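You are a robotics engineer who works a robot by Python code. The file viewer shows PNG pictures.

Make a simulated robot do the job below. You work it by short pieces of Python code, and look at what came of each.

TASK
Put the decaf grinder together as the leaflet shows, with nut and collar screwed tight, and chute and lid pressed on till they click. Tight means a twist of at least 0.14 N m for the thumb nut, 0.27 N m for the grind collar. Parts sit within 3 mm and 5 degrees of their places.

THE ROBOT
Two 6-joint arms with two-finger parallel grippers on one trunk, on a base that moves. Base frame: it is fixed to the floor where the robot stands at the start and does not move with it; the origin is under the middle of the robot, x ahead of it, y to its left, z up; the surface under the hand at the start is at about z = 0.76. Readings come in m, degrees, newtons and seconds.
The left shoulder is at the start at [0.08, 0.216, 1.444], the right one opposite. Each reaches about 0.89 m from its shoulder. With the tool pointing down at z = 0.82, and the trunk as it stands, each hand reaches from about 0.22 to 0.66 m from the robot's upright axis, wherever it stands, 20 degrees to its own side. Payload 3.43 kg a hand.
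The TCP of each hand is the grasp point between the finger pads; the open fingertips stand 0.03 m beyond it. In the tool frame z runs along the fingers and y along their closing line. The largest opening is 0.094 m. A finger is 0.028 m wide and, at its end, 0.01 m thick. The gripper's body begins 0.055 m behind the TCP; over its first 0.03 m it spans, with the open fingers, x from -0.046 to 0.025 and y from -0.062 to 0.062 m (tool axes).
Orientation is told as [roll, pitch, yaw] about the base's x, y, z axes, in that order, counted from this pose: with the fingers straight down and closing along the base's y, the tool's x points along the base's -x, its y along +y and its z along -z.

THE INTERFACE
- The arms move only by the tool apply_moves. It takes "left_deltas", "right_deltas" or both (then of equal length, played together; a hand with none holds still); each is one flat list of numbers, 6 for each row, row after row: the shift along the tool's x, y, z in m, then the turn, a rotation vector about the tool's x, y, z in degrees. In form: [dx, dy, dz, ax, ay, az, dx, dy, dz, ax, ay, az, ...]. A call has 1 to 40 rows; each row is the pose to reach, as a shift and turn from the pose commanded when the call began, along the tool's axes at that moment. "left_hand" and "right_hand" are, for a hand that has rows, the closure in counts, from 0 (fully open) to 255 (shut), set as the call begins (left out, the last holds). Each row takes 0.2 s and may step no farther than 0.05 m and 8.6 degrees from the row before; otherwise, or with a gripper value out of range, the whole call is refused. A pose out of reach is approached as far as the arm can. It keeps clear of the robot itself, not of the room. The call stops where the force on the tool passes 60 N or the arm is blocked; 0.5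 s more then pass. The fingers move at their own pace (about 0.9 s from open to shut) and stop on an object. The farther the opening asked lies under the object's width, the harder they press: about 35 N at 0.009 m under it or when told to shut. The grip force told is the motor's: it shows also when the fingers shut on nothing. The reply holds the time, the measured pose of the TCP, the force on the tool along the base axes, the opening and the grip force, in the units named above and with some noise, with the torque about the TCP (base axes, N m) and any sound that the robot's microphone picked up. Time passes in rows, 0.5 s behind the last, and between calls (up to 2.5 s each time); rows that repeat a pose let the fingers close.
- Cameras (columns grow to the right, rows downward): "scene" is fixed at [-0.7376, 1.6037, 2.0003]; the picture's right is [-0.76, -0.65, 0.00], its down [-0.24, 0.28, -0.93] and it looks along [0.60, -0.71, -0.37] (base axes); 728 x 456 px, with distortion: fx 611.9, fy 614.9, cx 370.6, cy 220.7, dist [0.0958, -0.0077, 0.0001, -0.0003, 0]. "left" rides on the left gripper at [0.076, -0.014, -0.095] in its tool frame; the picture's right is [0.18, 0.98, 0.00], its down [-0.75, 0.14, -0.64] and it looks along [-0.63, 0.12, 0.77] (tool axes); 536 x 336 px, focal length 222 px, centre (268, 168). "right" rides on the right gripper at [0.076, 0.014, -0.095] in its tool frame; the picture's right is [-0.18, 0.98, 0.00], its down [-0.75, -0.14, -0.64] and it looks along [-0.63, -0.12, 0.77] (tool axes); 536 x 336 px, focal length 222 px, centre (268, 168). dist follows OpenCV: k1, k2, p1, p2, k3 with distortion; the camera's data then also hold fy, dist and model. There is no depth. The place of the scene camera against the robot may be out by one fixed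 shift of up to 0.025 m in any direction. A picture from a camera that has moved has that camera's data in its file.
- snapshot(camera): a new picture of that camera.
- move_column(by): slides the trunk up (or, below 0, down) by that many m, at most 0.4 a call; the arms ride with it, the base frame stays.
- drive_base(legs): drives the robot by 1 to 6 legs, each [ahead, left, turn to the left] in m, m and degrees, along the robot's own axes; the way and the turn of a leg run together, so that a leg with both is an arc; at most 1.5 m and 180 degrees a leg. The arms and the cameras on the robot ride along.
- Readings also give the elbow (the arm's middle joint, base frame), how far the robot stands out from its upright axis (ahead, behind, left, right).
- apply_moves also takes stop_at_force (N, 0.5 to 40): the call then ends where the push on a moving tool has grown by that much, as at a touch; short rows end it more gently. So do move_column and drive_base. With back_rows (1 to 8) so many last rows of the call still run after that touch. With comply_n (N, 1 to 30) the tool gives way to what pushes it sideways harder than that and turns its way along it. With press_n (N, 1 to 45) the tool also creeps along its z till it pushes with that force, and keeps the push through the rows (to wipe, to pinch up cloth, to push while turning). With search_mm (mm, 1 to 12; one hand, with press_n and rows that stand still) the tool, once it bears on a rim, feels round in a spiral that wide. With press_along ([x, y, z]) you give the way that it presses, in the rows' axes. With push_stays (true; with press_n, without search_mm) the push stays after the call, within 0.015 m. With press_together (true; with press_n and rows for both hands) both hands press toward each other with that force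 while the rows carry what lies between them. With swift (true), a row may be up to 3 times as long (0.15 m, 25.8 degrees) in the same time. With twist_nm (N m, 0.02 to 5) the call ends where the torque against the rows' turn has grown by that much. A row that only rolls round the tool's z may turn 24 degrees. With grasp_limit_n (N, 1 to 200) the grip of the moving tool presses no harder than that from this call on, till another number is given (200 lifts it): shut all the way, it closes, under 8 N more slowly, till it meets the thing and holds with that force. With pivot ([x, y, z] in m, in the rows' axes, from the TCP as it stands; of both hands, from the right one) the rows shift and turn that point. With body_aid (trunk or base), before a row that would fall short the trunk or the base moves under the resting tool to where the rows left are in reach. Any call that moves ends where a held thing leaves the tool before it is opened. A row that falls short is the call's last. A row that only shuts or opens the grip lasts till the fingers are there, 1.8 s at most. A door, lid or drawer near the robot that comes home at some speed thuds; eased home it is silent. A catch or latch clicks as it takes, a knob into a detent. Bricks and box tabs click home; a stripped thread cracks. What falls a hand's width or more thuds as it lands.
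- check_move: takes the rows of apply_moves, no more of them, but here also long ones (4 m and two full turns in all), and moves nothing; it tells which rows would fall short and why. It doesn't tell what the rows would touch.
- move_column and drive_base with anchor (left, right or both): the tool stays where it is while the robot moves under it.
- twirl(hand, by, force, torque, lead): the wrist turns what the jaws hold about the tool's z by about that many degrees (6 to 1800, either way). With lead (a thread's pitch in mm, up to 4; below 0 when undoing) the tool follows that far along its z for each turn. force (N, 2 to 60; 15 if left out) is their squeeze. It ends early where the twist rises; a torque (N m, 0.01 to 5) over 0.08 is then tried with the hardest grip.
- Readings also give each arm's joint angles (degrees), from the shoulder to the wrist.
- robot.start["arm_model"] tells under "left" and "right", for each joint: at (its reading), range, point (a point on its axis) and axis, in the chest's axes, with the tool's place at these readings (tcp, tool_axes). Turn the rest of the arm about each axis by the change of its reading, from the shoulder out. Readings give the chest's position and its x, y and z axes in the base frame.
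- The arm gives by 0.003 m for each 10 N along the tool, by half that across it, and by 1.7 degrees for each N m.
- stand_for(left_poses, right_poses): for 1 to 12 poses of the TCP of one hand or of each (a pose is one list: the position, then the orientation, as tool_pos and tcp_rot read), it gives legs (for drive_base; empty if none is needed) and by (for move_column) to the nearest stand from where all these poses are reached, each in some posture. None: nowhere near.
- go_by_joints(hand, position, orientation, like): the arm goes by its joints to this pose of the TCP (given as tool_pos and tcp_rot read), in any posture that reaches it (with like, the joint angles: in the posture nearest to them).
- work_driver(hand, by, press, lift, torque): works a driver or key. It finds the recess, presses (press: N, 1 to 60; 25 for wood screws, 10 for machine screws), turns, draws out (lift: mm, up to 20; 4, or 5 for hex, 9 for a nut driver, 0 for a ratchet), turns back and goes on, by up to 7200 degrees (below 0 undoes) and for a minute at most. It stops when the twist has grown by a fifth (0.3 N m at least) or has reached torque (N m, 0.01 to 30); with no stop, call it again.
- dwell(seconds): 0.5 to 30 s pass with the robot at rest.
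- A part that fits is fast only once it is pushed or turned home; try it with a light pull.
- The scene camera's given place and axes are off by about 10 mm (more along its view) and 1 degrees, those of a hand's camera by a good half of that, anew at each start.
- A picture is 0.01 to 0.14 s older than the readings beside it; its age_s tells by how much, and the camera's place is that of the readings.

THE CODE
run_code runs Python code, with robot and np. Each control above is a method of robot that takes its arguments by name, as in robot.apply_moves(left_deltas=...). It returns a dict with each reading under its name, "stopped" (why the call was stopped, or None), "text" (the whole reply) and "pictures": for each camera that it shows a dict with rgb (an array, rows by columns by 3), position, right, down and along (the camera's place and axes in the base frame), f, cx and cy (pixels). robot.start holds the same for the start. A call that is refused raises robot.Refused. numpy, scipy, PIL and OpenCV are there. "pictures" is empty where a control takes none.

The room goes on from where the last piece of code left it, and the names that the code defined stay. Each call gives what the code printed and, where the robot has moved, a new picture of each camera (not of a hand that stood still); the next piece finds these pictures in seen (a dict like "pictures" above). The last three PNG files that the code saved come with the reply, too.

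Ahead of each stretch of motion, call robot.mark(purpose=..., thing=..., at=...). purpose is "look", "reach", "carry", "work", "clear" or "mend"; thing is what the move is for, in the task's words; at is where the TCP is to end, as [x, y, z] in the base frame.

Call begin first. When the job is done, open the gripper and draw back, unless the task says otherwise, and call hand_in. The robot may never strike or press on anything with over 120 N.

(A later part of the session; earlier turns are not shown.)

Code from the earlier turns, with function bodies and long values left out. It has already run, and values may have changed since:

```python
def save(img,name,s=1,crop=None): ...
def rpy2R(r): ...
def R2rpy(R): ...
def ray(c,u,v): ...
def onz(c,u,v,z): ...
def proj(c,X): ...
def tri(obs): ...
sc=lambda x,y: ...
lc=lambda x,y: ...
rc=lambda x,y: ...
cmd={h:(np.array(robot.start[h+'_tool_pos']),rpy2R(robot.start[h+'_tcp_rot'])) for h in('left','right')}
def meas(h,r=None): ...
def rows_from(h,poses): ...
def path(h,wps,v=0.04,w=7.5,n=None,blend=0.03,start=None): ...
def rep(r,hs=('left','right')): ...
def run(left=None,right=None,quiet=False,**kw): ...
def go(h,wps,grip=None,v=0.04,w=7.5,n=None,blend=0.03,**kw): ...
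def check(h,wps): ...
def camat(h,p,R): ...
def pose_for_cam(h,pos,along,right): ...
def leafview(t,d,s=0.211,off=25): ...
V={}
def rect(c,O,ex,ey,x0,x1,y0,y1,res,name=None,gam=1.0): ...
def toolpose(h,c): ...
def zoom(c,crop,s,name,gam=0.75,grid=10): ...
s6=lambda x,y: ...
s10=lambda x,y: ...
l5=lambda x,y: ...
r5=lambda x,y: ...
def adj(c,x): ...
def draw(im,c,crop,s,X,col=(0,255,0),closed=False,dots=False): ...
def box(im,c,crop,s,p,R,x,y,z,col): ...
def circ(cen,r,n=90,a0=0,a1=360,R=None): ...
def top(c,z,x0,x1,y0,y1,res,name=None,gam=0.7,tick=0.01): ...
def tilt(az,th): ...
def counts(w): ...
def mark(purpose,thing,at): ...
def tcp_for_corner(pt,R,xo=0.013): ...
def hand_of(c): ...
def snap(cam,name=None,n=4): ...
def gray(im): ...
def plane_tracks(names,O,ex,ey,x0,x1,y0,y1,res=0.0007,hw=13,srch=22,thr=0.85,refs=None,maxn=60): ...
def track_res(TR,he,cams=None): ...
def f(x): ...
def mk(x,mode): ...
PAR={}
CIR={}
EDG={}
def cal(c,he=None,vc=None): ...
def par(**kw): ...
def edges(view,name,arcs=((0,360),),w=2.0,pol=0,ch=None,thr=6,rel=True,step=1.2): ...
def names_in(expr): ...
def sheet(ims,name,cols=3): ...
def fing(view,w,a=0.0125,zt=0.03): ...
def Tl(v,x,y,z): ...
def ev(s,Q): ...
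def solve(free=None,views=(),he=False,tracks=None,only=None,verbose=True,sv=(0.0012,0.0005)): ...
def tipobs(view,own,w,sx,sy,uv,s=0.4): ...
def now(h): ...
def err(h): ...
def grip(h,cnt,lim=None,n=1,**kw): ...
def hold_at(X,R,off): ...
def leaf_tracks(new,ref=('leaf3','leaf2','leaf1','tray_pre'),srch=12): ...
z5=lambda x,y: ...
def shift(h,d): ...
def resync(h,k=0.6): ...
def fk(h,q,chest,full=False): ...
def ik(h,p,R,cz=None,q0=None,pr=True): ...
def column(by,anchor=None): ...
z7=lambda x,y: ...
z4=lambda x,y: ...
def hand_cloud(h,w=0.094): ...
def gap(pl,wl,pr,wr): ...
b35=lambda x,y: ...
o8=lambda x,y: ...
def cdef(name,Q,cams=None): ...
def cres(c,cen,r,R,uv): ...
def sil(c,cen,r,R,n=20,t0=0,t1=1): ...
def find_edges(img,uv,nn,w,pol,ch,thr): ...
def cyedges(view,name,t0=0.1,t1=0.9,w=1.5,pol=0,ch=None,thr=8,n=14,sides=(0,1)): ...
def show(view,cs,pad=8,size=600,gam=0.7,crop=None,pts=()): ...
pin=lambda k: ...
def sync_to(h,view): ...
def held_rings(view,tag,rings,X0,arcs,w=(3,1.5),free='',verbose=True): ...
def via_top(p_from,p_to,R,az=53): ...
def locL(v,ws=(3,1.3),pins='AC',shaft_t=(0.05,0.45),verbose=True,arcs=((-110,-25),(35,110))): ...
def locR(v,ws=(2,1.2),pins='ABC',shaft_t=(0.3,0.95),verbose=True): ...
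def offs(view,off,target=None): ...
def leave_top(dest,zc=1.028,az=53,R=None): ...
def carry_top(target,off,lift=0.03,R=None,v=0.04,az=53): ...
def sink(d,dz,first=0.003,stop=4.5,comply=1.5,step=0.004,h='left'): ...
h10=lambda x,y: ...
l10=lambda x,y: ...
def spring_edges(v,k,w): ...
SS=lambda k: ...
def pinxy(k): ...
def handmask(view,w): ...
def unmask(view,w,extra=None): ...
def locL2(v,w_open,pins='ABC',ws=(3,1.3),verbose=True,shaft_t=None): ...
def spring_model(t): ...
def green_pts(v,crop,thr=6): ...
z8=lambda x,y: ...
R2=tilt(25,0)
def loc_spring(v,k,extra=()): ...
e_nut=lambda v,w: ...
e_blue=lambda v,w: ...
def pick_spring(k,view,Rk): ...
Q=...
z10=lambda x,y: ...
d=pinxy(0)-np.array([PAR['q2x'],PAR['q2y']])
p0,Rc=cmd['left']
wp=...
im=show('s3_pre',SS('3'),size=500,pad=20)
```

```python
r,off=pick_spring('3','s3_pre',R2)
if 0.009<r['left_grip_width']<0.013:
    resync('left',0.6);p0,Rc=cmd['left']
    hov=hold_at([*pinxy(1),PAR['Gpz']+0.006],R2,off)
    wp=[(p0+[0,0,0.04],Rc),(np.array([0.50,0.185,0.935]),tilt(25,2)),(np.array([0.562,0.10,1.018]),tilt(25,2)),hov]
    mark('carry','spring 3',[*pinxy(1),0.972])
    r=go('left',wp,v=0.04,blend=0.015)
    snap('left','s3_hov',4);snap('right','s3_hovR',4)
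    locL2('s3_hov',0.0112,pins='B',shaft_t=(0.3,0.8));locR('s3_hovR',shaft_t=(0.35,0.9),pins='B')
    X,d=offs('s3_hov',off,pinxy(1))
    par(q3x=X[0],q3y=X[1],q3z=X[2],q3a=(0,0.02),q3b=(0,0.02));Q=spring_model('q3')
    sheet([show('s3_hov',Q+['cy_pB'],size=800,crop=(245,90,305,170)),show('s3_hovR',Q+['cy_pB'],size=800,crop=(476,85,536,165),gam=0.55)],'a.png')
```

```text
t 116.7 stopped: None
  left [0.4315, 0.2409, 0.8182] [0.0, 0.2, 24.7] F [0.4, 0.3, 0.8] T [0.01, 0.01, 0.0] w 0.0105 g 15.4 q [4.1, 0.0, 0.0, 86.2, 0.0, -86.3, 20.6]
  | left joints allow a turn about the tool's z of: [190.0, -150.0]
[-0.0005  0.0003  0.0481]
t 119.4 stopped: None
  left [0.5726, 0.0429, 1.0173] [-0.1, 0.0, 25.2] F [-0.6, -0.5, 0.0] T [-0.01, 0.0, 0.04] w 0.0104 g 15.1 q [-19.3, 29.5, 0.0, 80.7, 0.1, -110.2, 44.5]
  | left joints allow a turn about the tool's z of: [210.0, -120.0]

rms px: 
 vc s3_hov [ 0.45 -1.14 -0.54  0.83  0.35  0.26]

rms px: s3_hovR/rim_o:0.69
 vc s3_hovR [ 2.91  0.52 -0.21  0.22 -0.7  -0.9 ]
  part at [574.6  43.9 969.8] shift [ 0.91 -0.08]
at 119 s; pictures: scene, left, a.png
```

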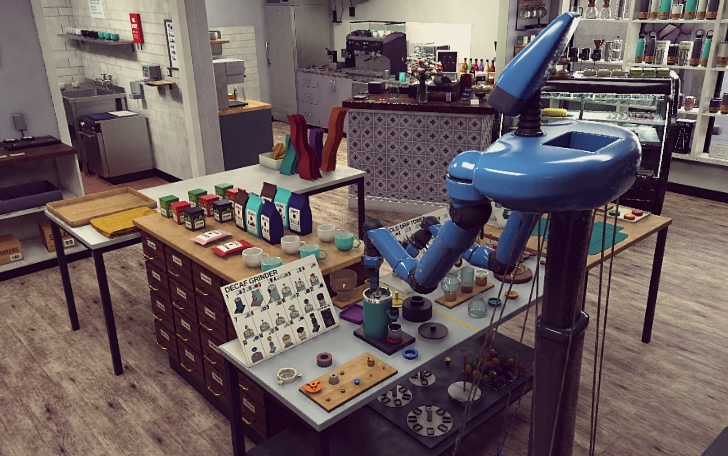

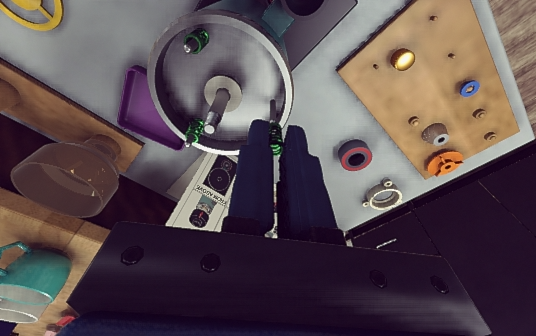

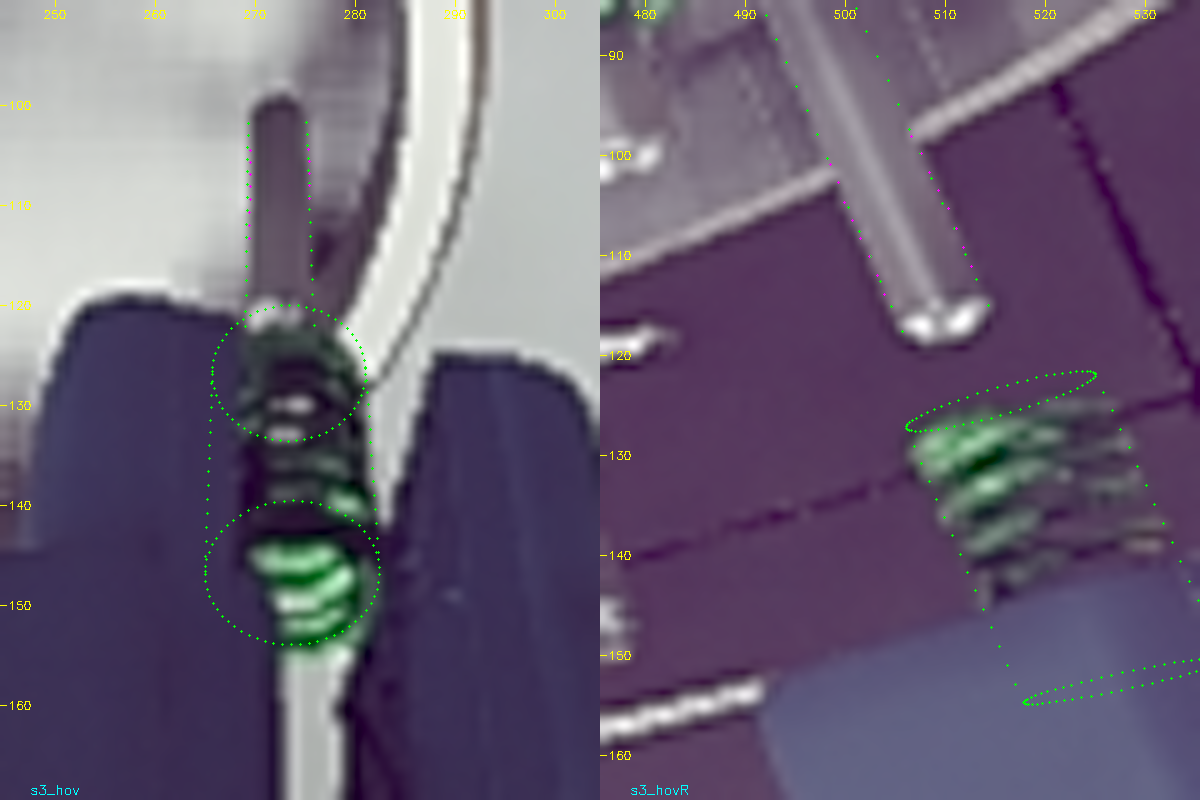

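```python
r=sink(d,0.9283-0.9718,first=0.004,stop=3.5,comply=1.2)
snap('left','s3_dn',3);snap('right','s3_dnR',3)
# sweeper and cone from stored pictures
X,_=tri([(cal('left0'),254.5,106),(cal('bw_hov'),0,0)]) if False else (None,None)
sheet([zoom(V['s3_dn'],(150,30,330,180),4,None,0.7),zoom(V['s3_dnR'],(420,40,536,160),6,None,0.7)],'a.png')
sheet([zoom(V['s3_dn'],(420,115,490,195),8,None),zoom(V['s1_pre'],(440,90,536,190),7,None),zoom(V['left0'],(185,55,285,130),7,None),zoom(V['ww_held'],(140,110,215,235),5,None)],'b.png',2)
```

```text
t 122.4 stopped: None
  left [0.5745, 0.0424, 0.9724] [-0.2, 0.0, 25.2] F [-0.6, 0.8, -0.5] T [-0.01, -0.01, -0.03] w 0.0104 g 15.1 q [-19.2, 28.4, 0.0, 74.5, 0.1, -102.8, 44.4]
  | left joints allow a turn about the tool's z of: [210.0, -120.0]
at 122 s; pictures: scene, left, a.png, b.png
```

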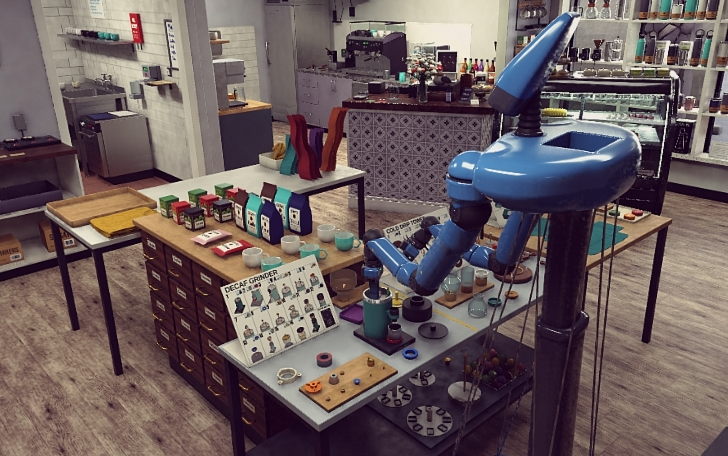

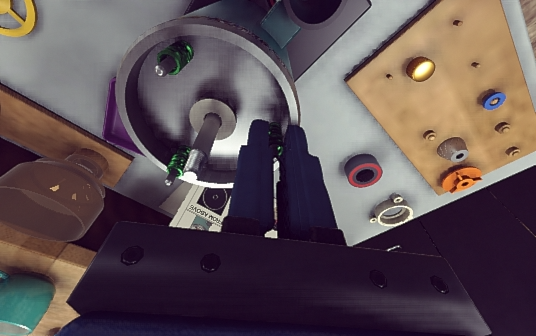

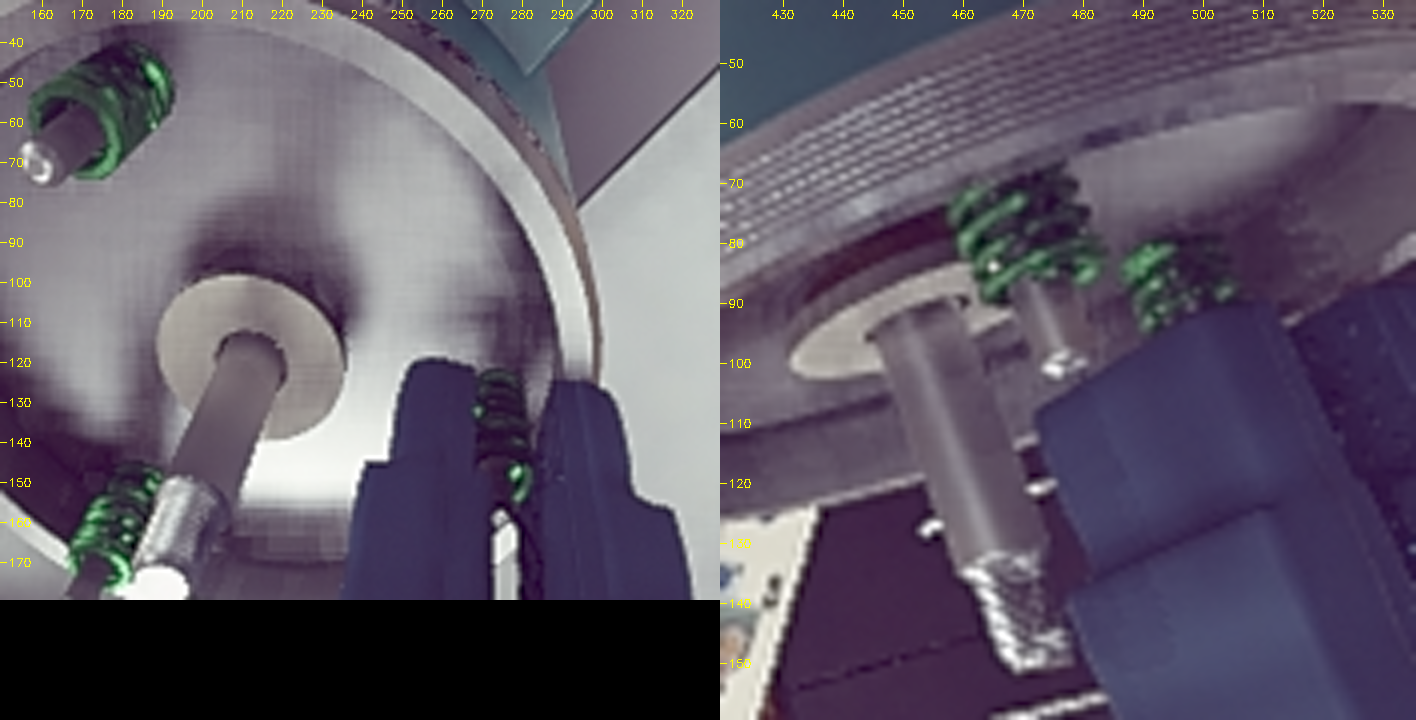

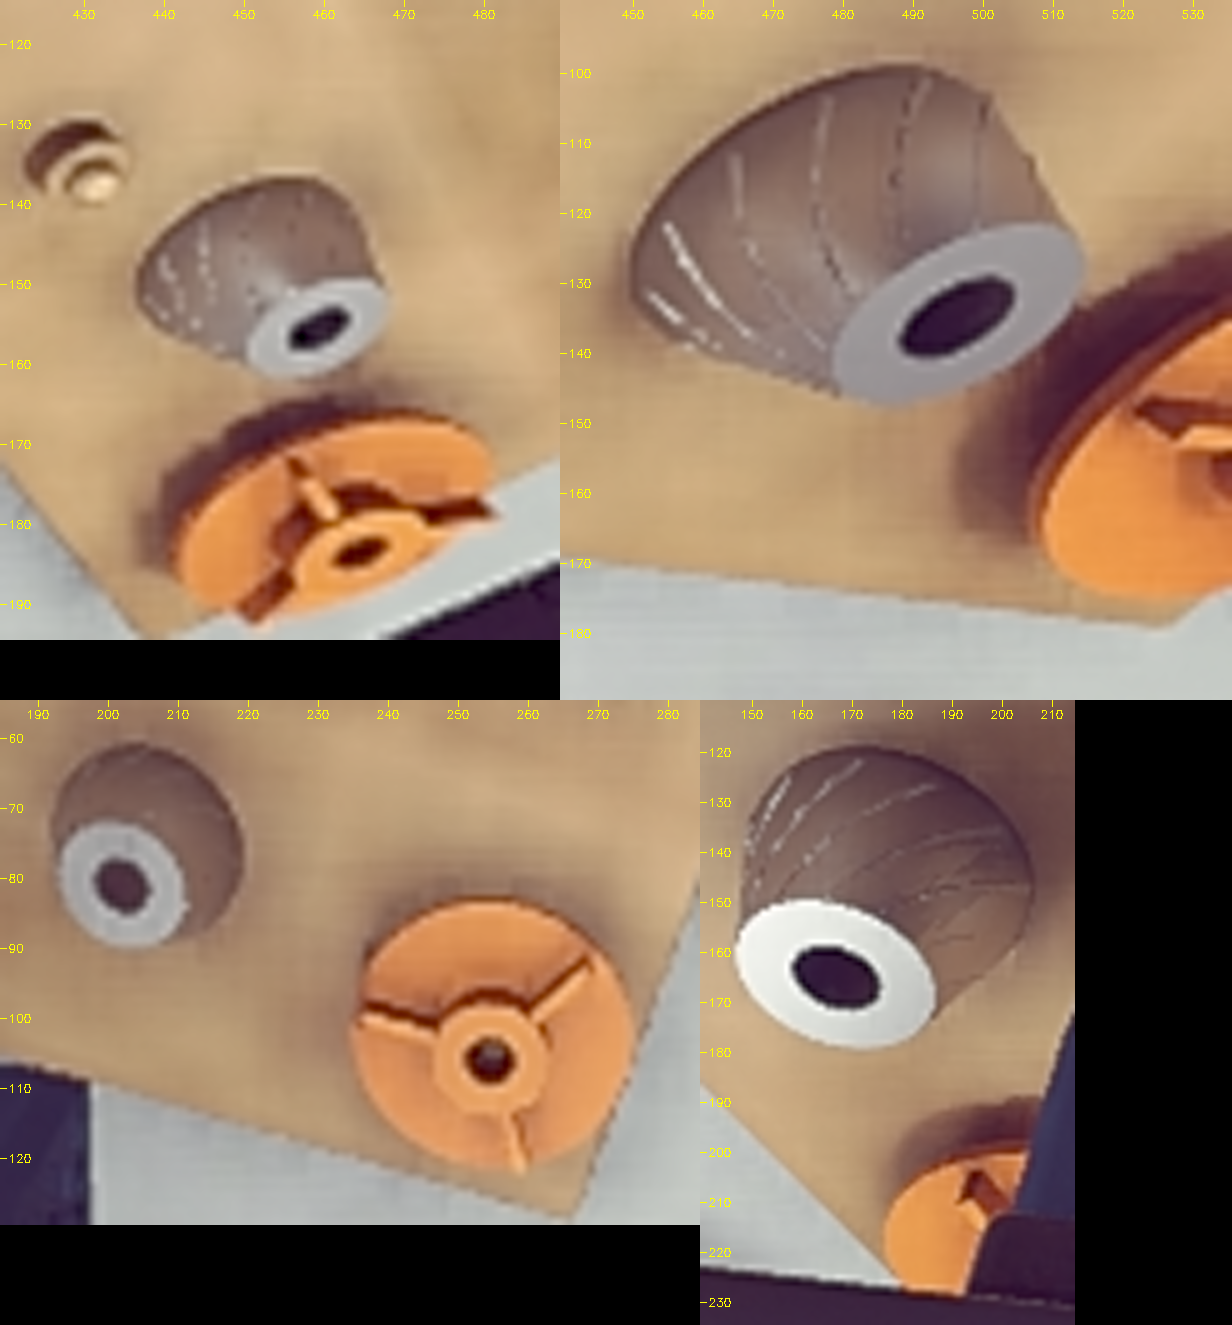

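```python
locL2('s3_dn',0.0104,pins='',shaft_t=(0.3,0.8))
D3=cal('s3_dn');L0c=cal('left0');P1=cal('s1_pre');WH=cal('ww_held')
d8=lambda x,y:(420+x/8-.5,115+y/8-.5); l7=lambda x,y:(185+x/7-.5,55+(y-700)/7-.5); p7=lambda x,y:(440+(x-560)/7-.5,90+y/7-.5)
hub,_=tri([(D3,*d8(361,551)),(L0c,*l7(490,1060))]);print('hub',hub,_)
for a,b in(((291,457),(362,1018)),((494,514),(594,962)),((252,623),(522,1172))): 
    X,_=tri([(D3,*d8(*a)),(L0c,*l7(*b))]);print('vane',X,_,np.linalg.norm((X-hub)[:2]),np.degrees(np.arctan2(*(X-hub)[1::-1])))
cn,_=tri([(D3,*d8(319,329)),(L0c,*l7(123,886)),(P1,*p7(957,316))]);print('cone',cn,_)
par(swx=hub[0],swy=hub[1],swz=hub[2],swh=0.0115,swi=0.0056,swd=0.009,swr=0.028,swt=0.003,cnx=cn[0],cny=cn[1],cnz=cn[2],cnr=0.012,cni=0.0056,cnR=0.018,cnb=(0.7718,0.001))
CIR.update(sw_h=('swx,swy,swz,swh',),sw_i=('swx,swy,swz,swi',),sw_d=('swx,swy,swz-swd,swr',),sw_b=('swx,swy,swz-swd-swt,swr',),cn_t=('cnx,cny,cnz,cnr',),cn_i=('cnx,cny,cnz,cni',),cn_b=('cnx,cny,cnb,cnR',))
OR=[.7,0,-.7]
for w in(2.5,1.3):
    for v in('s3_dn','left0','bw_hov','ww_hov'):
        edges(v,'sw_i',[(0,360)],min(w,1.5),1);edges(v,'sw_d',[(-100,-40),(40,100)] if v!='left0' else [(0,360)],w,-1,OR)
        if v!='left0': edges(v,'sw_b',[(-40,40)],w,-1,[.7,-.7,0],thr=3)
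    edges('left0','sw_h',[(-40,40)],w,-1);edges('s3_dn','sw_h',[(-70,-20),(20,70)],w,-1)
    for v in('s3_dn','left0','s1_pre','ww_pre'):
        edges(v,'cn_t',[(0,360)],w,-1,[0,.3,.95]);edges(v,'cn_i',[(0,360)],min(w,1.5),1);edges(v,'cn_b',[(-70,70)],w,1,[1,0,0],thr=4)
    solve('sw cn',verbose=w<2)
SW=['sw_h','sw_i','sw_d','sw_b'];CN=['cn_t','cn_i','cn_b']
sheet([show('s3_dn',SW+CN,size=600),show('left0',SW,size=500),show('s1_pre',CN,size=500),show('bw_hov',SW,size=500)],'a.png',2)
```

```text
rms px: 
 vc s3_dn [ 0.73 -2.06  0.12  1.16  0.59  0.83]
hub [0.534  0.415  0.7921] [0.0008, 0.0008]
vane [0.5315 0.3877 0.7849] [0.0008, 0.0008] 0.027427231721521974 -95.31235449487959
vane [0.5125 0.4325 0.7876] [0.0013, 0.0013] 0.027772314933983442 140.9442566129931
vane [0.5596 0.4254 0.7881] [0.0003, 0.0003] 0.027618271094935552 22.156127505527444
cone [0.5105 0.3426 0.7953] [0.0013, 0.0004, 0.001]
swx=534.4(0.1)  swy=415.2(0.1)  swz=792.0(0.2)  swh=12.5(0.2)  swi=4.8(0.1)  swd=10.5(0.2)  swr=29.1(0.1)  swt=0.4(0.2)  cnx=510.3(0.0)  cny=342.1(0.0)  cnz=794.9(0.1)  cnr=11.6(0.0)  cni=5.1(0.0)  cnR=18.6(0.1)  cnb=771.1(0.2)
rms px: s3_dn/sw_d:0.64 s3_dn/sw_b:0.51 left0/sw_i:0.56 s3_dn/sw_h:0.55 s3_dn/cn_t:0.83 s3_dn/cn_i:0.83 s3_dn/cn_b:0.84
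at 122 s; pictures: a.png
```

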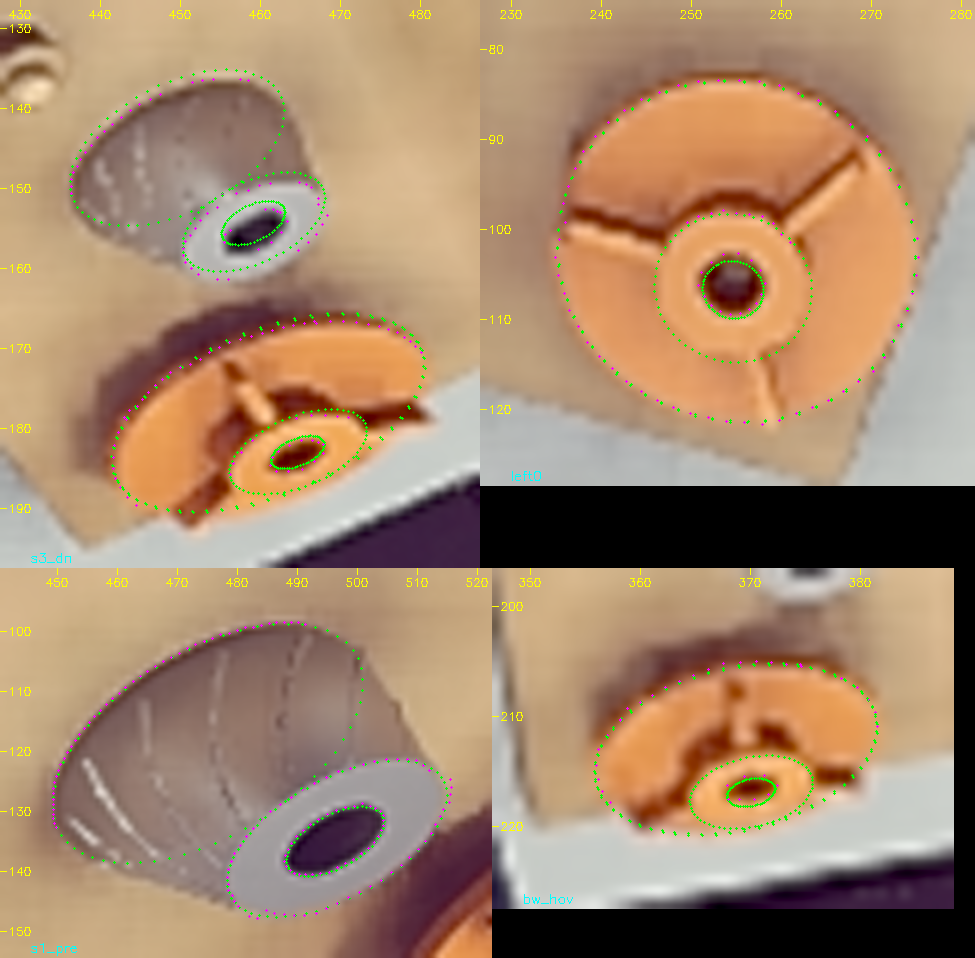

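```python
mark('clear','spring 3',cmd['left'][0]+[0,0,0.04])
r=grip('left',counts(0.018),quiet=True)
R3=tilt(-38,0)
sw=np.array([PAR['swx'],PAR['swy'],PAR['swz']]); gs=sw+R3[:,0]*0.009; gs[2]=0.7845+0.030
ik('left',gs,R3)
mark('reach','orange sweeper',gs)
p0,Rc=cmd['left']
wp=[(np.array([p0[0],p0[1],1.008]),Rc),(np.array([0.567,0.11,1.0]),tilt(15,0)),(np.array([0.545,0.29,0.915]),tilt(-20,0)),(gs+[0,0,0.035],R3)]
r=go('left',wp,v=0.04,blend=0.012)
snap('left','sw_pre',4);snap('right','s3_doneR',4)
for w in(3,1.3):
    edges('sw_pre','sw_i',[(0,360)],min(w,2),1);edges('sw_pre','sw_d',[(0,360)],w,-1,OR);edges('sw_pre','cn_t',[(0,360)],w,-1,[0,.3,.95]);edges('sw_pre','cn_b',[(-70,70)],w,1,[1,0,0],thr=4)
    unmask('sw_pre',0.018);solve('sw',views=['sw_pre','s3_dn'],verbose=w<2)
sheet([show('sw_pre',SW,size=700,pad=12),zoom(V['s3_doneR'],(385,40,536,160),6,None,0.7)],'a.png')
```

```text
left [0.527 0.421 0.814] cz 1.4435 q [ 25.  26.  49.   0. -75. -63.] miss 0.0 elbow [0.26 0.3  1.14]
t 126.3 stopped: None
  left [0.5283, 0.4217, 0.8479] [0.0, -0.2, -38.0] F [0.0, 0.0, -0.2] T [-0.02, -0.02, 0.01] w 0.0185 g 0.0 q [24.8, 24.0, 0.0, 59.2, 0.2, -83.1, -62.8]
  | left joints allow a turn about the tool's z of: [110.0, -230.0]
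swx=534.1(0.1)  swy=415.1(0.1)  swz=791.0(0.1)  swh=12.2(0.1)  swi=5.1(0.1)  swd=9.6(0.2)  swr=29.2(0.1)  swt=0.9(0.2)
rms px: 
 vc sw_pre [ 1.25 -2.55  0.23  1.8   0.61 -0.51]
 vc s3_dn [-1.79 -2.73  2.97  0.9   1.08  0.49]
at 126 s; pictures: scene, left, a.png
```

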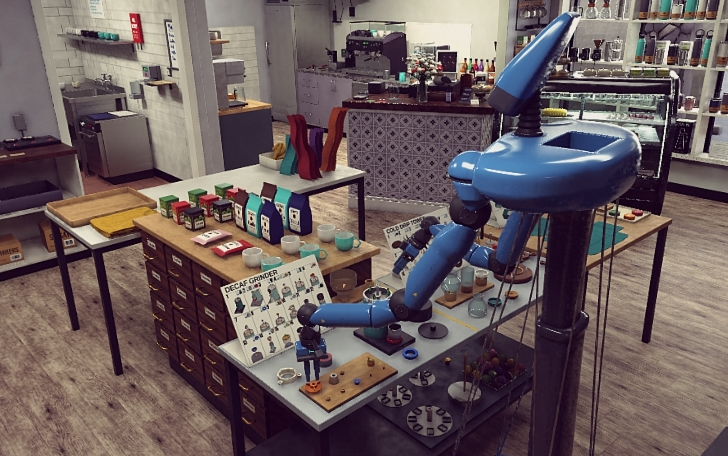

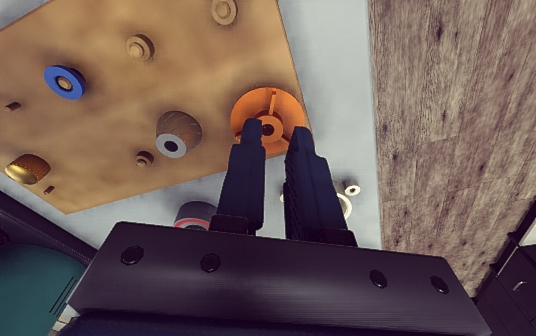

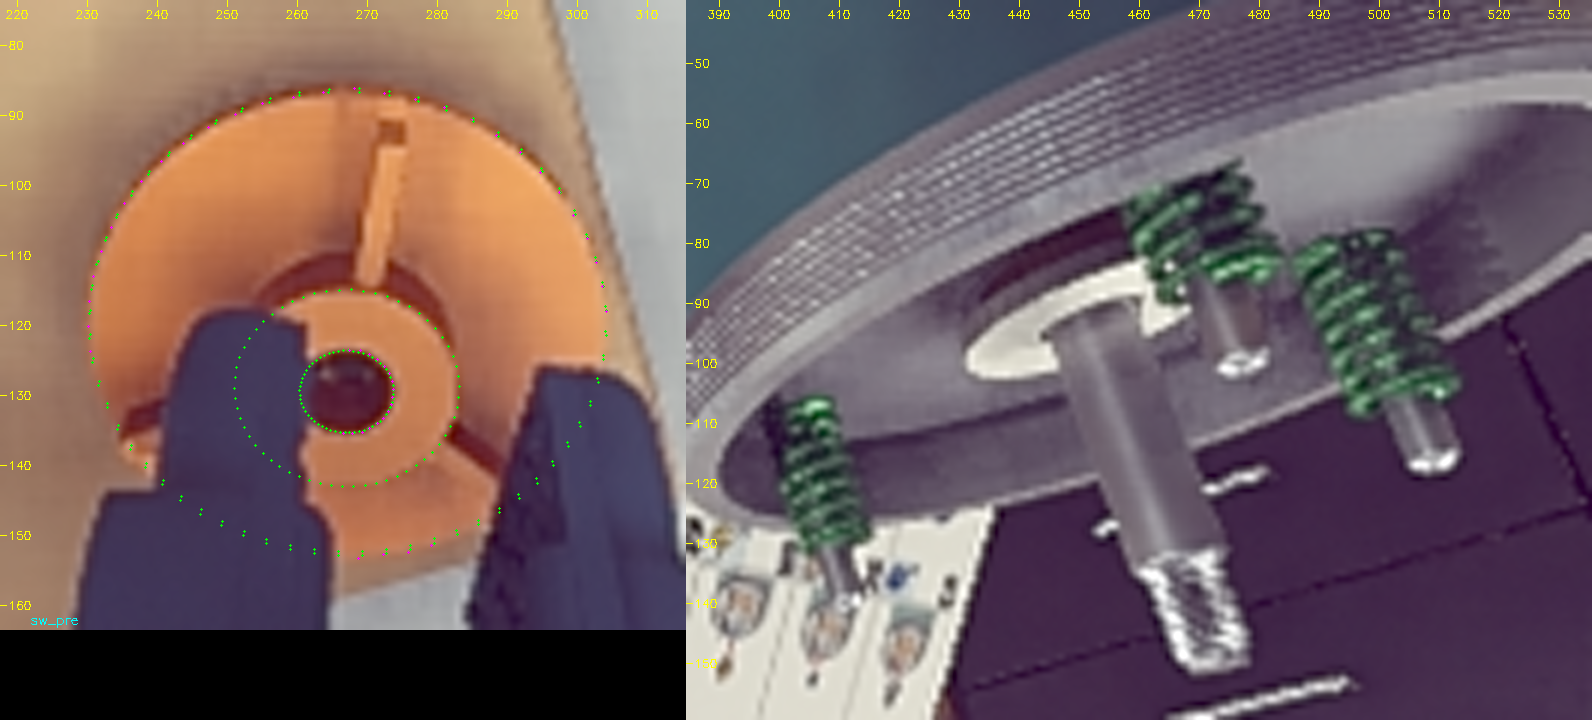

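```python
c=cal('sw_pre');sw=np.array([PAR['swx'],PAR['swy'],PAR['swz']])
vt=onz(c,273.3,94.2,0.787);va=np.degrees(np.arctan2(*(vt-sw)[1::-1]));print(vt,np.linalg.norm((vt-sw)[:2]),va)
sync_to('left','sw_pre');print(cmd['left'][0])
R3=tilt(va-180,0); gs=sw+R3[:,0]*0.009; gs[2]=0.7840+0.030
r=go('left',[(gs+[0,0,0.012],R3),(gs,R3)],v=0.009,blend=0.003,grip=counts(0.033),stop_at_force=4)
snap('left','sw_at',3)
sheet([show('sw_at',SW,size=700,pad=12)],'a.png')
```

```text
[0.5132 0.431  0.787 ] 0.026310205843756942 142.80867625773368
[0.5287 0.4228 0.8485]
t 128.2 stopped: None
  left [0.5257, 0.4199, 0.8147] [0.0, 0.0, -37.5] F [0.7, 0.6, 0.0] T [-0.01, 0.01, 0.0] w 0.0338 g 0.1 q [24.6, 25.9, 0.0, 49.7, 0.1, -75.6, -62.1]
  | left joints allow a turn about the tool's z of: [110.0, -230.0]
at 128 s; pictures: scene, left, a.png
```

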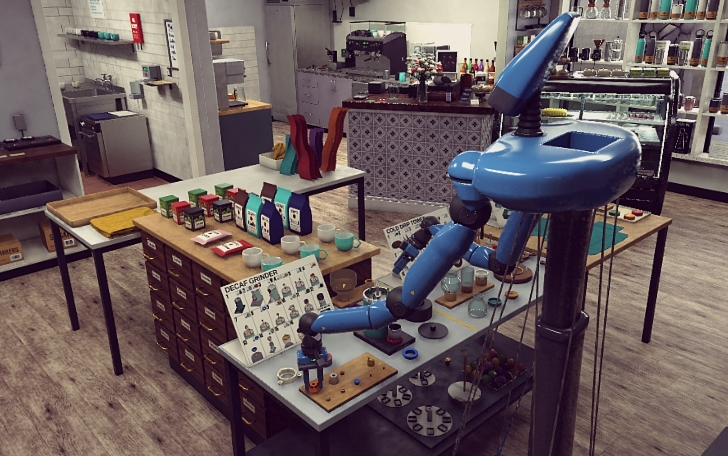

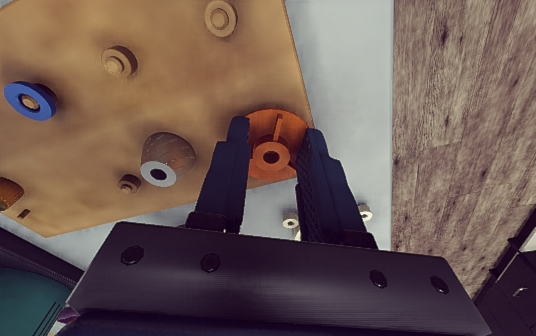

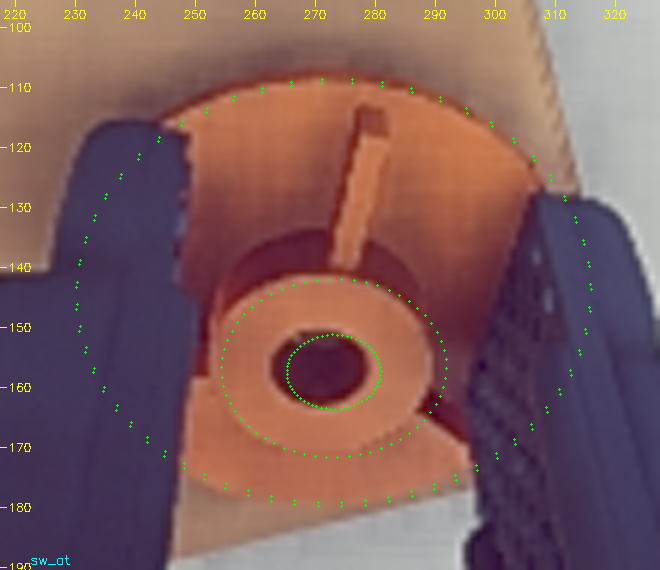

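```python
r=grip('left',255,15)
snap('left','sw_held',4)
p,R=cal('sw_held')['tp']
SR={'_h':('0','swh'),'_i':('0','swi'),'_d':('swd','swr'),'_b':('0.0125','swr')}
off=held_rings('sw_held','u1',SR,sw,{'_h':([(-60,-20),(20,60)],-1),'_i':([(0,360)],1),'_d':([(-35,35),(160,200)],-1,OR)},w=(3,1.2));print(off*1e3)
im=show('sw_held',['u1'+k for k in SR],size=600)
if 0.02<r['left_grip_width']<0.026:
    shaft=np.array([PAR['Gx'],PAR['Gy'],PAR['Gt']])
    mark('carry','orange sweeper',hold_at([shaft[0],shaft[1],0.9465],R3,off)[0])
    r=carry_top(shaft+[0,0,0.0125+0.005],off,R=R3,az=-37)
    snap('left','sw_hov',4);snap('right','sw_hovR',4)
    sheet([im,zoom(V['sw_hovR'],(416,100,536,200),8,None)],'a.png')
```

```text
t 129.3 stopped: None
  left [0.5255, 0.4195, 0.8152] [-0.1, 0.0, -37.5] F [-0.1, -0.3, 0.5] T [-0.04, 0.02, 0.04] w 0.0226 g 12.7 q [24.6, 25.9, 0.0, 49.8, 0.1, -75.8, -62.1]
  | left joints allow a turn about the tool's z of: [110.0, -230.0]
u1x=532.6(0.2)  u1y=413.5(0.1)  u1z=793.1(0.3)
rms px: 
[-9.3119  0.0169 23.024 ]
t 132.6 stopped: None
  left [0.5861, 0.0089, 1.0288] [0.0, 0.1, -36.9] F [-0.7, -0.5, -0.6] T [-0.03, 0.02, 0.01] w 0.0228 g 12.3 q [-22.1, 34.1, 0.0, 74.8, 0.0, -109.1, -14.8]
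  | left joints allow a turn about the tool's z of: [150.0, -180.0]
at 133 s; pictures: scene, left, a.png
```

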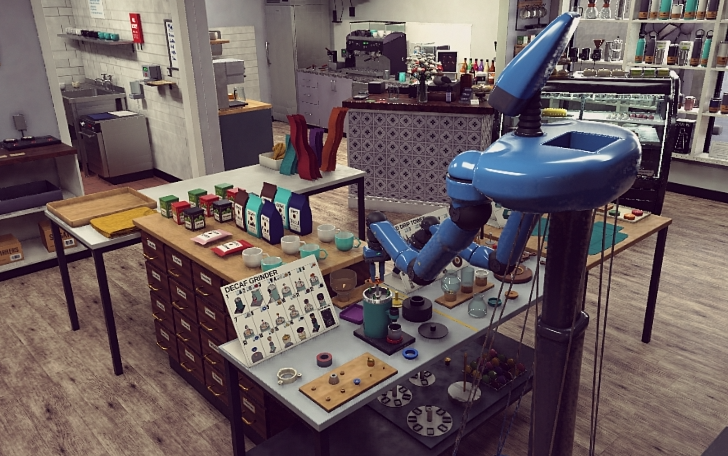

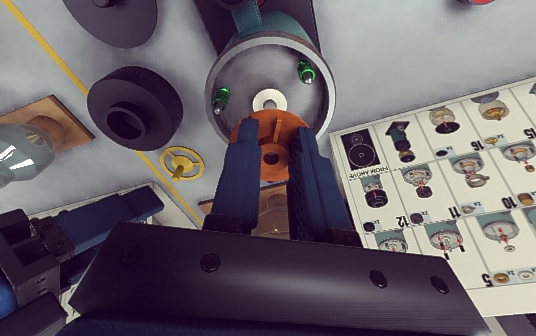

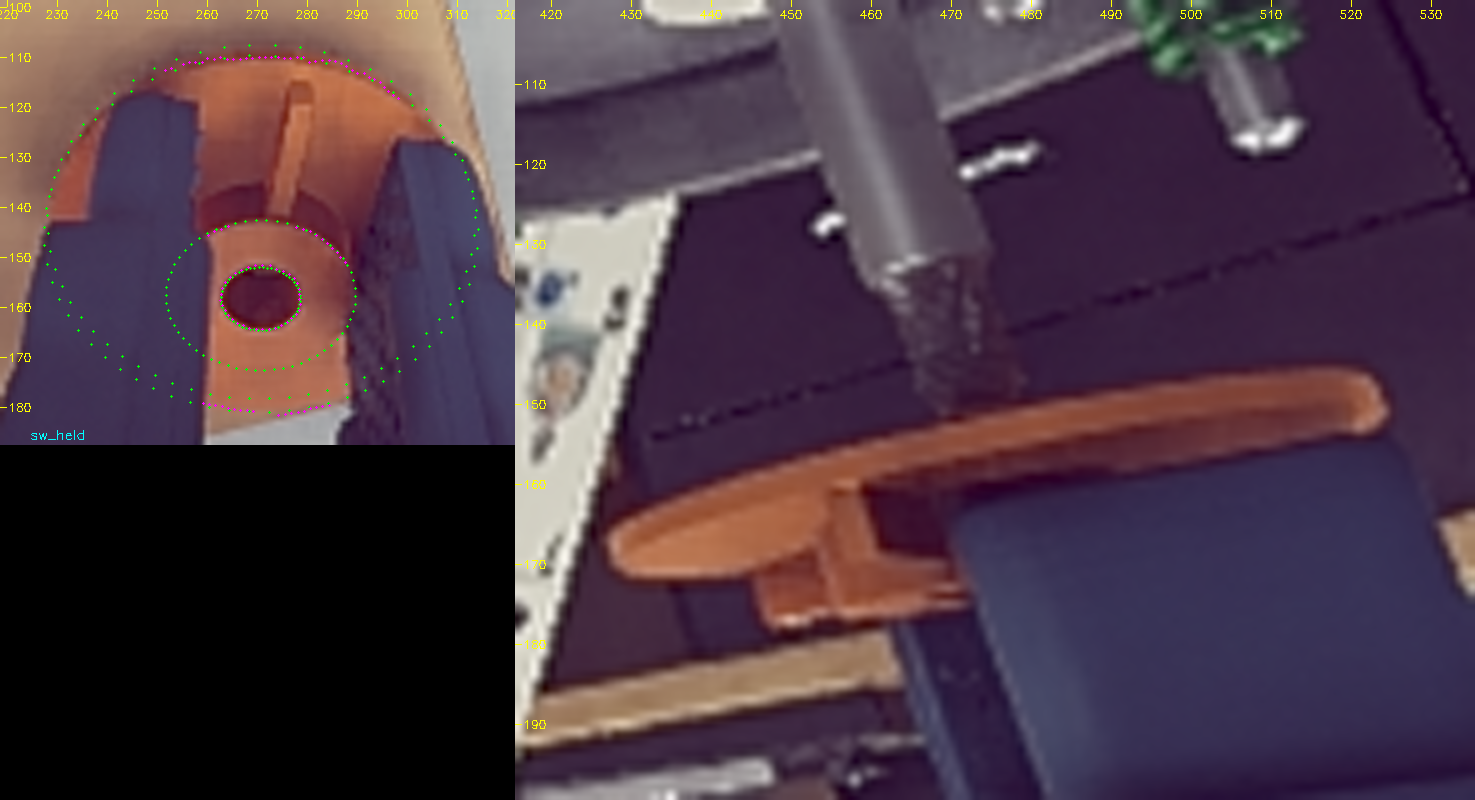

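```python
def locR(v,ws=(2,1.2),pins='ABC',shaft_t=(0.4,0.95),verbose=True):
    for w in ws:
        if shaft_t: cyedges(v,'cy_sh',*shaft_t,w,0,thr=4,n=20)
        for n in pins: cyedges(v,'cy_p'+n,0.78,0.93,w,0,thr=4,n=5)
        edges(v,'rim_i',[(40,100),(-130,-75)],w,1,thr=4);edges(v,'rim_o',[(-40,-5),(20,40),(-130,-100)],w,-1,thr=4)
        solve('zzz',views=[v],verbose=verbose and w==ws[-1],sv=(0.0006,0.0005))
def part_model(tag,X,rings,tilt_sd=0.02):
    par(**{tag+'x':X[0],tag+'y':X[1],tag+'z':X[2],tag+'a':(0,tilt_sd),tag+'b':(0,tilt_sd)})
    for k,(dz,r) in rings.items(): CIR[tag+k]=('{t}x-{t}b*({d}),{t}y+{t}a*({d}),{t}z-({d}),{r},{t}a,{t}b'.format(t=tag,d=dz,r=r),)
    return [tag+k for k in rings]
def part_pt(tag,dz): return np.array([PAR[tag+'x']-PAR[tag+'b']*dz,PAR[tag+'y']+PAR[tag+'a']*dz,PAR[tag+'z']-dz])
locL2('sw_hov',0.0228,pins='',arcs=None) if False else locL2('sw_hov',0.0228,pins='');locR('sw_hovR')
X,d=offs('sw_hov',off)
par(swT=(0.0125,0.001));SR['_b']=('swT','swr')
Q=part_model('u2',X,SR)
for w in(2.5,1.2):
    edges('sw_hov','u2_h',[(-50,-20),(20,50)],min(w,1.5),-1);edges('sw_hov','u2_i',[(0,360)],min(w,1.5),1);edges('sw_hov','u2_b',[(-35,35)],w,-1,OR);edges('sw_hov','u2_d',[(165,195)],w,-1,OR)
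    edges('sw_hovR','u2_b',[(-85,85)],w,-1,OR);edges('sw_hovR','u2_d',[(-130,-90),(90,115)],w,-1,OR)
    solve('u2 swT',verbose=w<2)
Xb=part_pt('u2',PAR['swT']);d=shaft[:2]-Xb[:2];print(Xb,d*1e3)
sheet([show('sw_hov',Q+['rim_o','rim_i'],size=800),show('sw_hovR',Q+['cy_sh','sh_t'],size=800)],'a.png')
```

```text
rms px: 
 vc sw_hov [ 0.35 -0.83  0.01  0.77  0.29  1.92]

rms px: sw_hovR/cy_pC:0.56
 vc sw_hovR [ 0.11 -0.14 -0.01 -0.03  0.13 -0.1 ]
  part at [ 594.5    5.1 1006.3] shift [-3.41  0.85]
swT=11.7(0.1)  u2x=595.2(0.1)  u2y=4.9(0.1)  u2z=1005.3(0.1)  u2a=15.4(3.8)  u2b=-1.9(2.7)
rms px: sw_hovR/u2_d:0.55
[0.5952 0.005  0.9936] [-4.154   0.9622]
at 133 s; pictures: a.png
```

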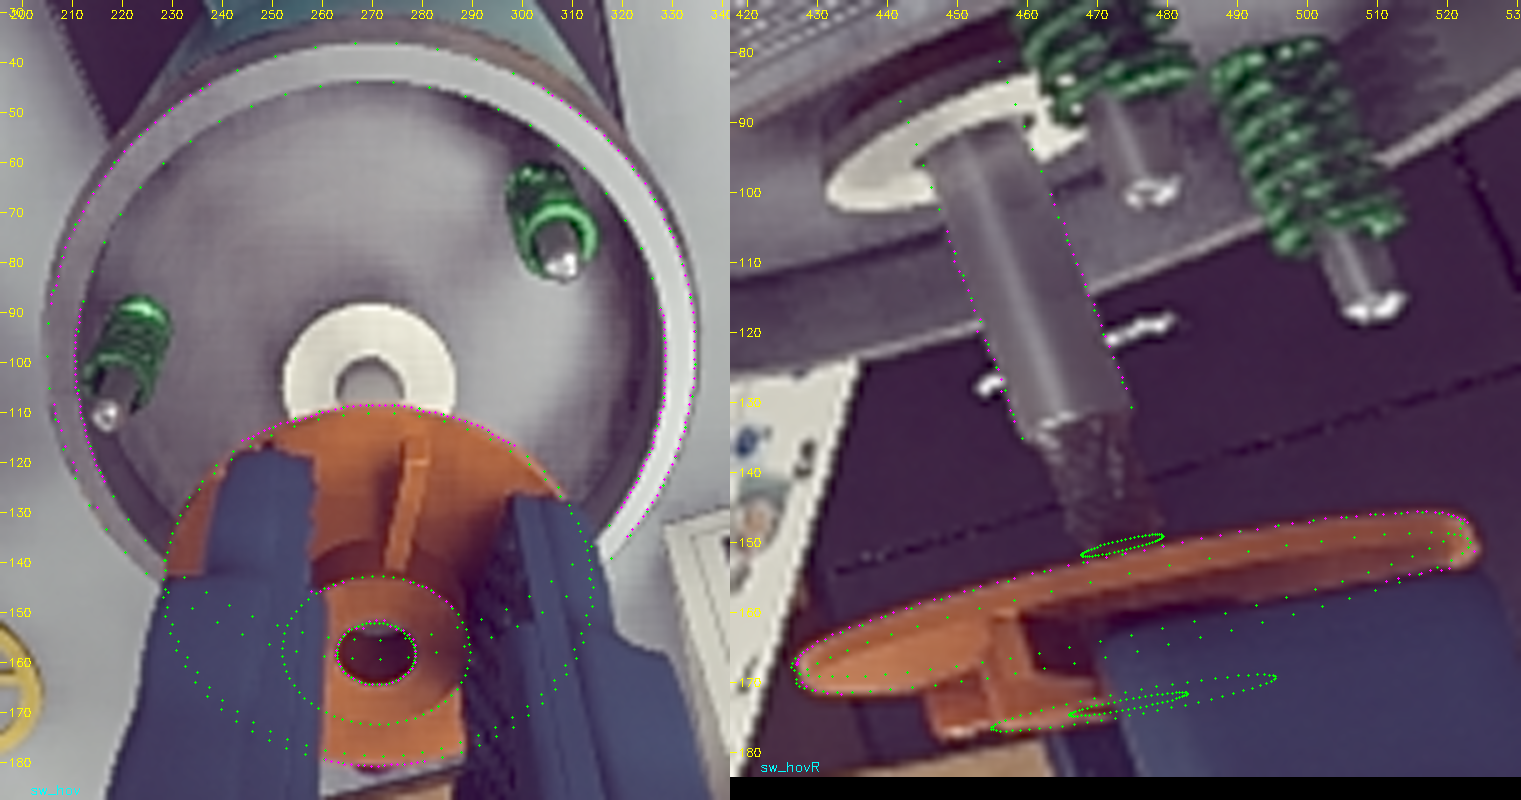

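```python
off=cal('sw_hov')['tp'][1].T@(Xb-cal('sw_hov')['tp'][0])
r=sink(d*[0.95,0.85],PAR['Gf']+0.008-Xb[2]-0.001,first=0.004)
snap('left','sw_h2',4);snap('right','sw_h2R',4)
p,R=cal('sw_h2')['tp'];print(p+R@off)
sheet([zoom(V['sw_h2'],(170,20,380,220),4,None,0.7),zoom(V['sw_h2R'],(400,40,536,170),6,None,0.7)],'a.png')
```

```text
t 136.7 stopped: stopped in row 17 (left hand): the force on the tool changed by as much as was asked; the commanded pose now lies on the row's line, as far along as the tool got
  left [0.582, 0.011, 0.9686] [0.1, 0.0, -36.9] F [-0.2, -1.3, 1.2] T [0.01, 0.01, 0.04] w 0.0228 g 12.7 q [-22.2, 31.8, 0.0, 68.1, -0.1, -99.9, -14.7]
  | left joints allow a turn about the tool's z of: [150.0, -180.0] | stopped in row 17 (left hand): the force on the tool changed by as much as was asked; the commanded pose now lies on the row's line, as far along as the tool got
[0.5902 0.005  0.934 ]
at 137 s; pictures: scene, left, a.png
```

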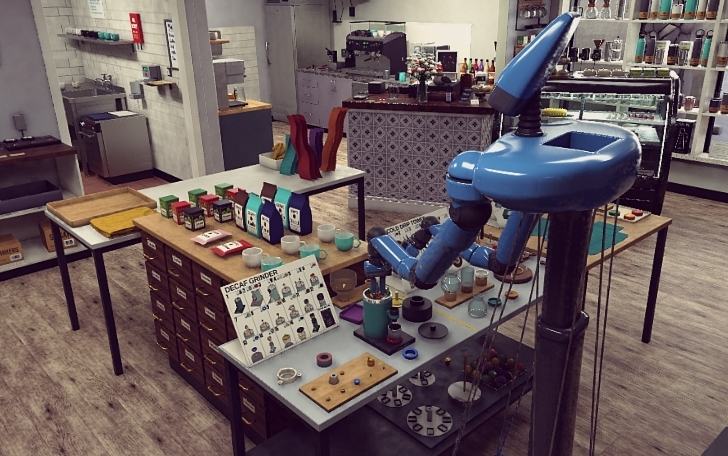

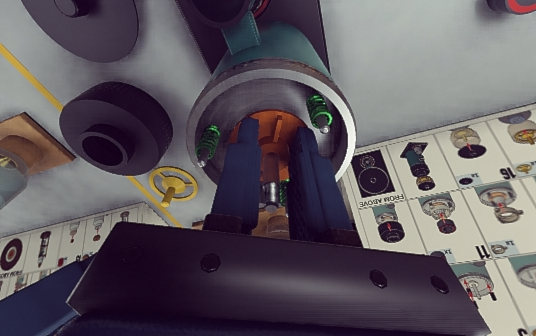

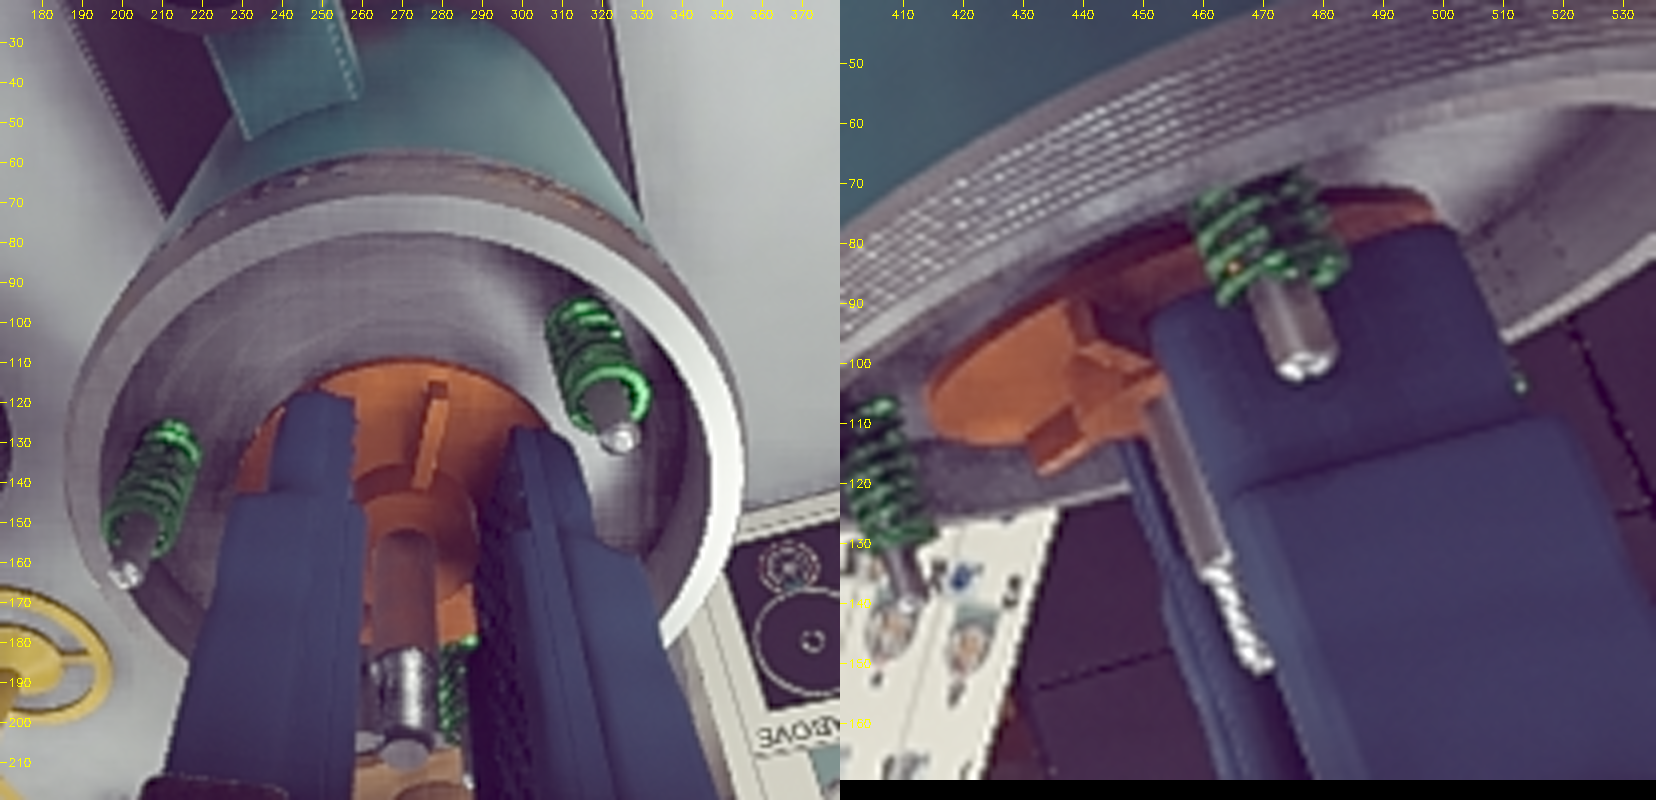

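```python
mark('clear','orange sweeper',cmd['left'][0]+[0,0,0.06])
r=grip('left',counts(0.031),quiet=True)
R4=tilt(-8,0)
cn=np.array([PAR['cnx'],PAR['cny'],PAR['cnz']])
mark('reach','cone burr',[cn[0],cn[1],0.804])
r=go('left',leave_top([cn[0],cn[1],0.85],zc=1.024,az=-25,R=R4),v=0.04,blend=0.012)
snap('left','cn_pre',4);snap('right','sw_doneR',4)
for w in(3,1.3):
    edges('cn_pre','cn_t',[(0,360)],w,-1,[0,.3,.95]);edges('cn_pre','cn_i',[(0,360)],min(w,1.5),1);edges('cn_pre','cn_b',[(-70,70)],w,1,[1,0,0],thr=4);e_blue('cn_pre',w)
    unmask('cn_pre',0.031);solve('cn',views=['cn_pre'],verbose=w<2,sv=(0.0015,0.001))
sheet([show('cn_pre',CN,size=600,pad=12),zoom(V['sw_doneR'],(385,40,536,160),6,None,0.7)],'a.png')
```

```text
t 140.9 stopped: None
  left [0.5095, 0.3422, 0.8498] [-0.1, 0.1, -7.9] F [0.0, 0.6, -0.3] T [0.0, -0.03, -0.01] w 0.0302 g 0.0 q [16.5, 15.4, 0.0, 72.4, 0.1, -87.8, -24.4]
  | left joints allow a turn about the tool's z of: [140.0, -190.0]
cnx=510.3(0.0)  cny=342.1(0.0)  cnz=794.9(0.0)  cnr=11.6(0.0)  cni=5.2(0.0)  cnR=18.5(0.1)  cnb=770.9(0.1)
rms px: 
 vc cn_pre [-0.07  0.3   2.03  0.21  0.76 -0.98]
at 141 s; pictures: scene, left, a.png
```

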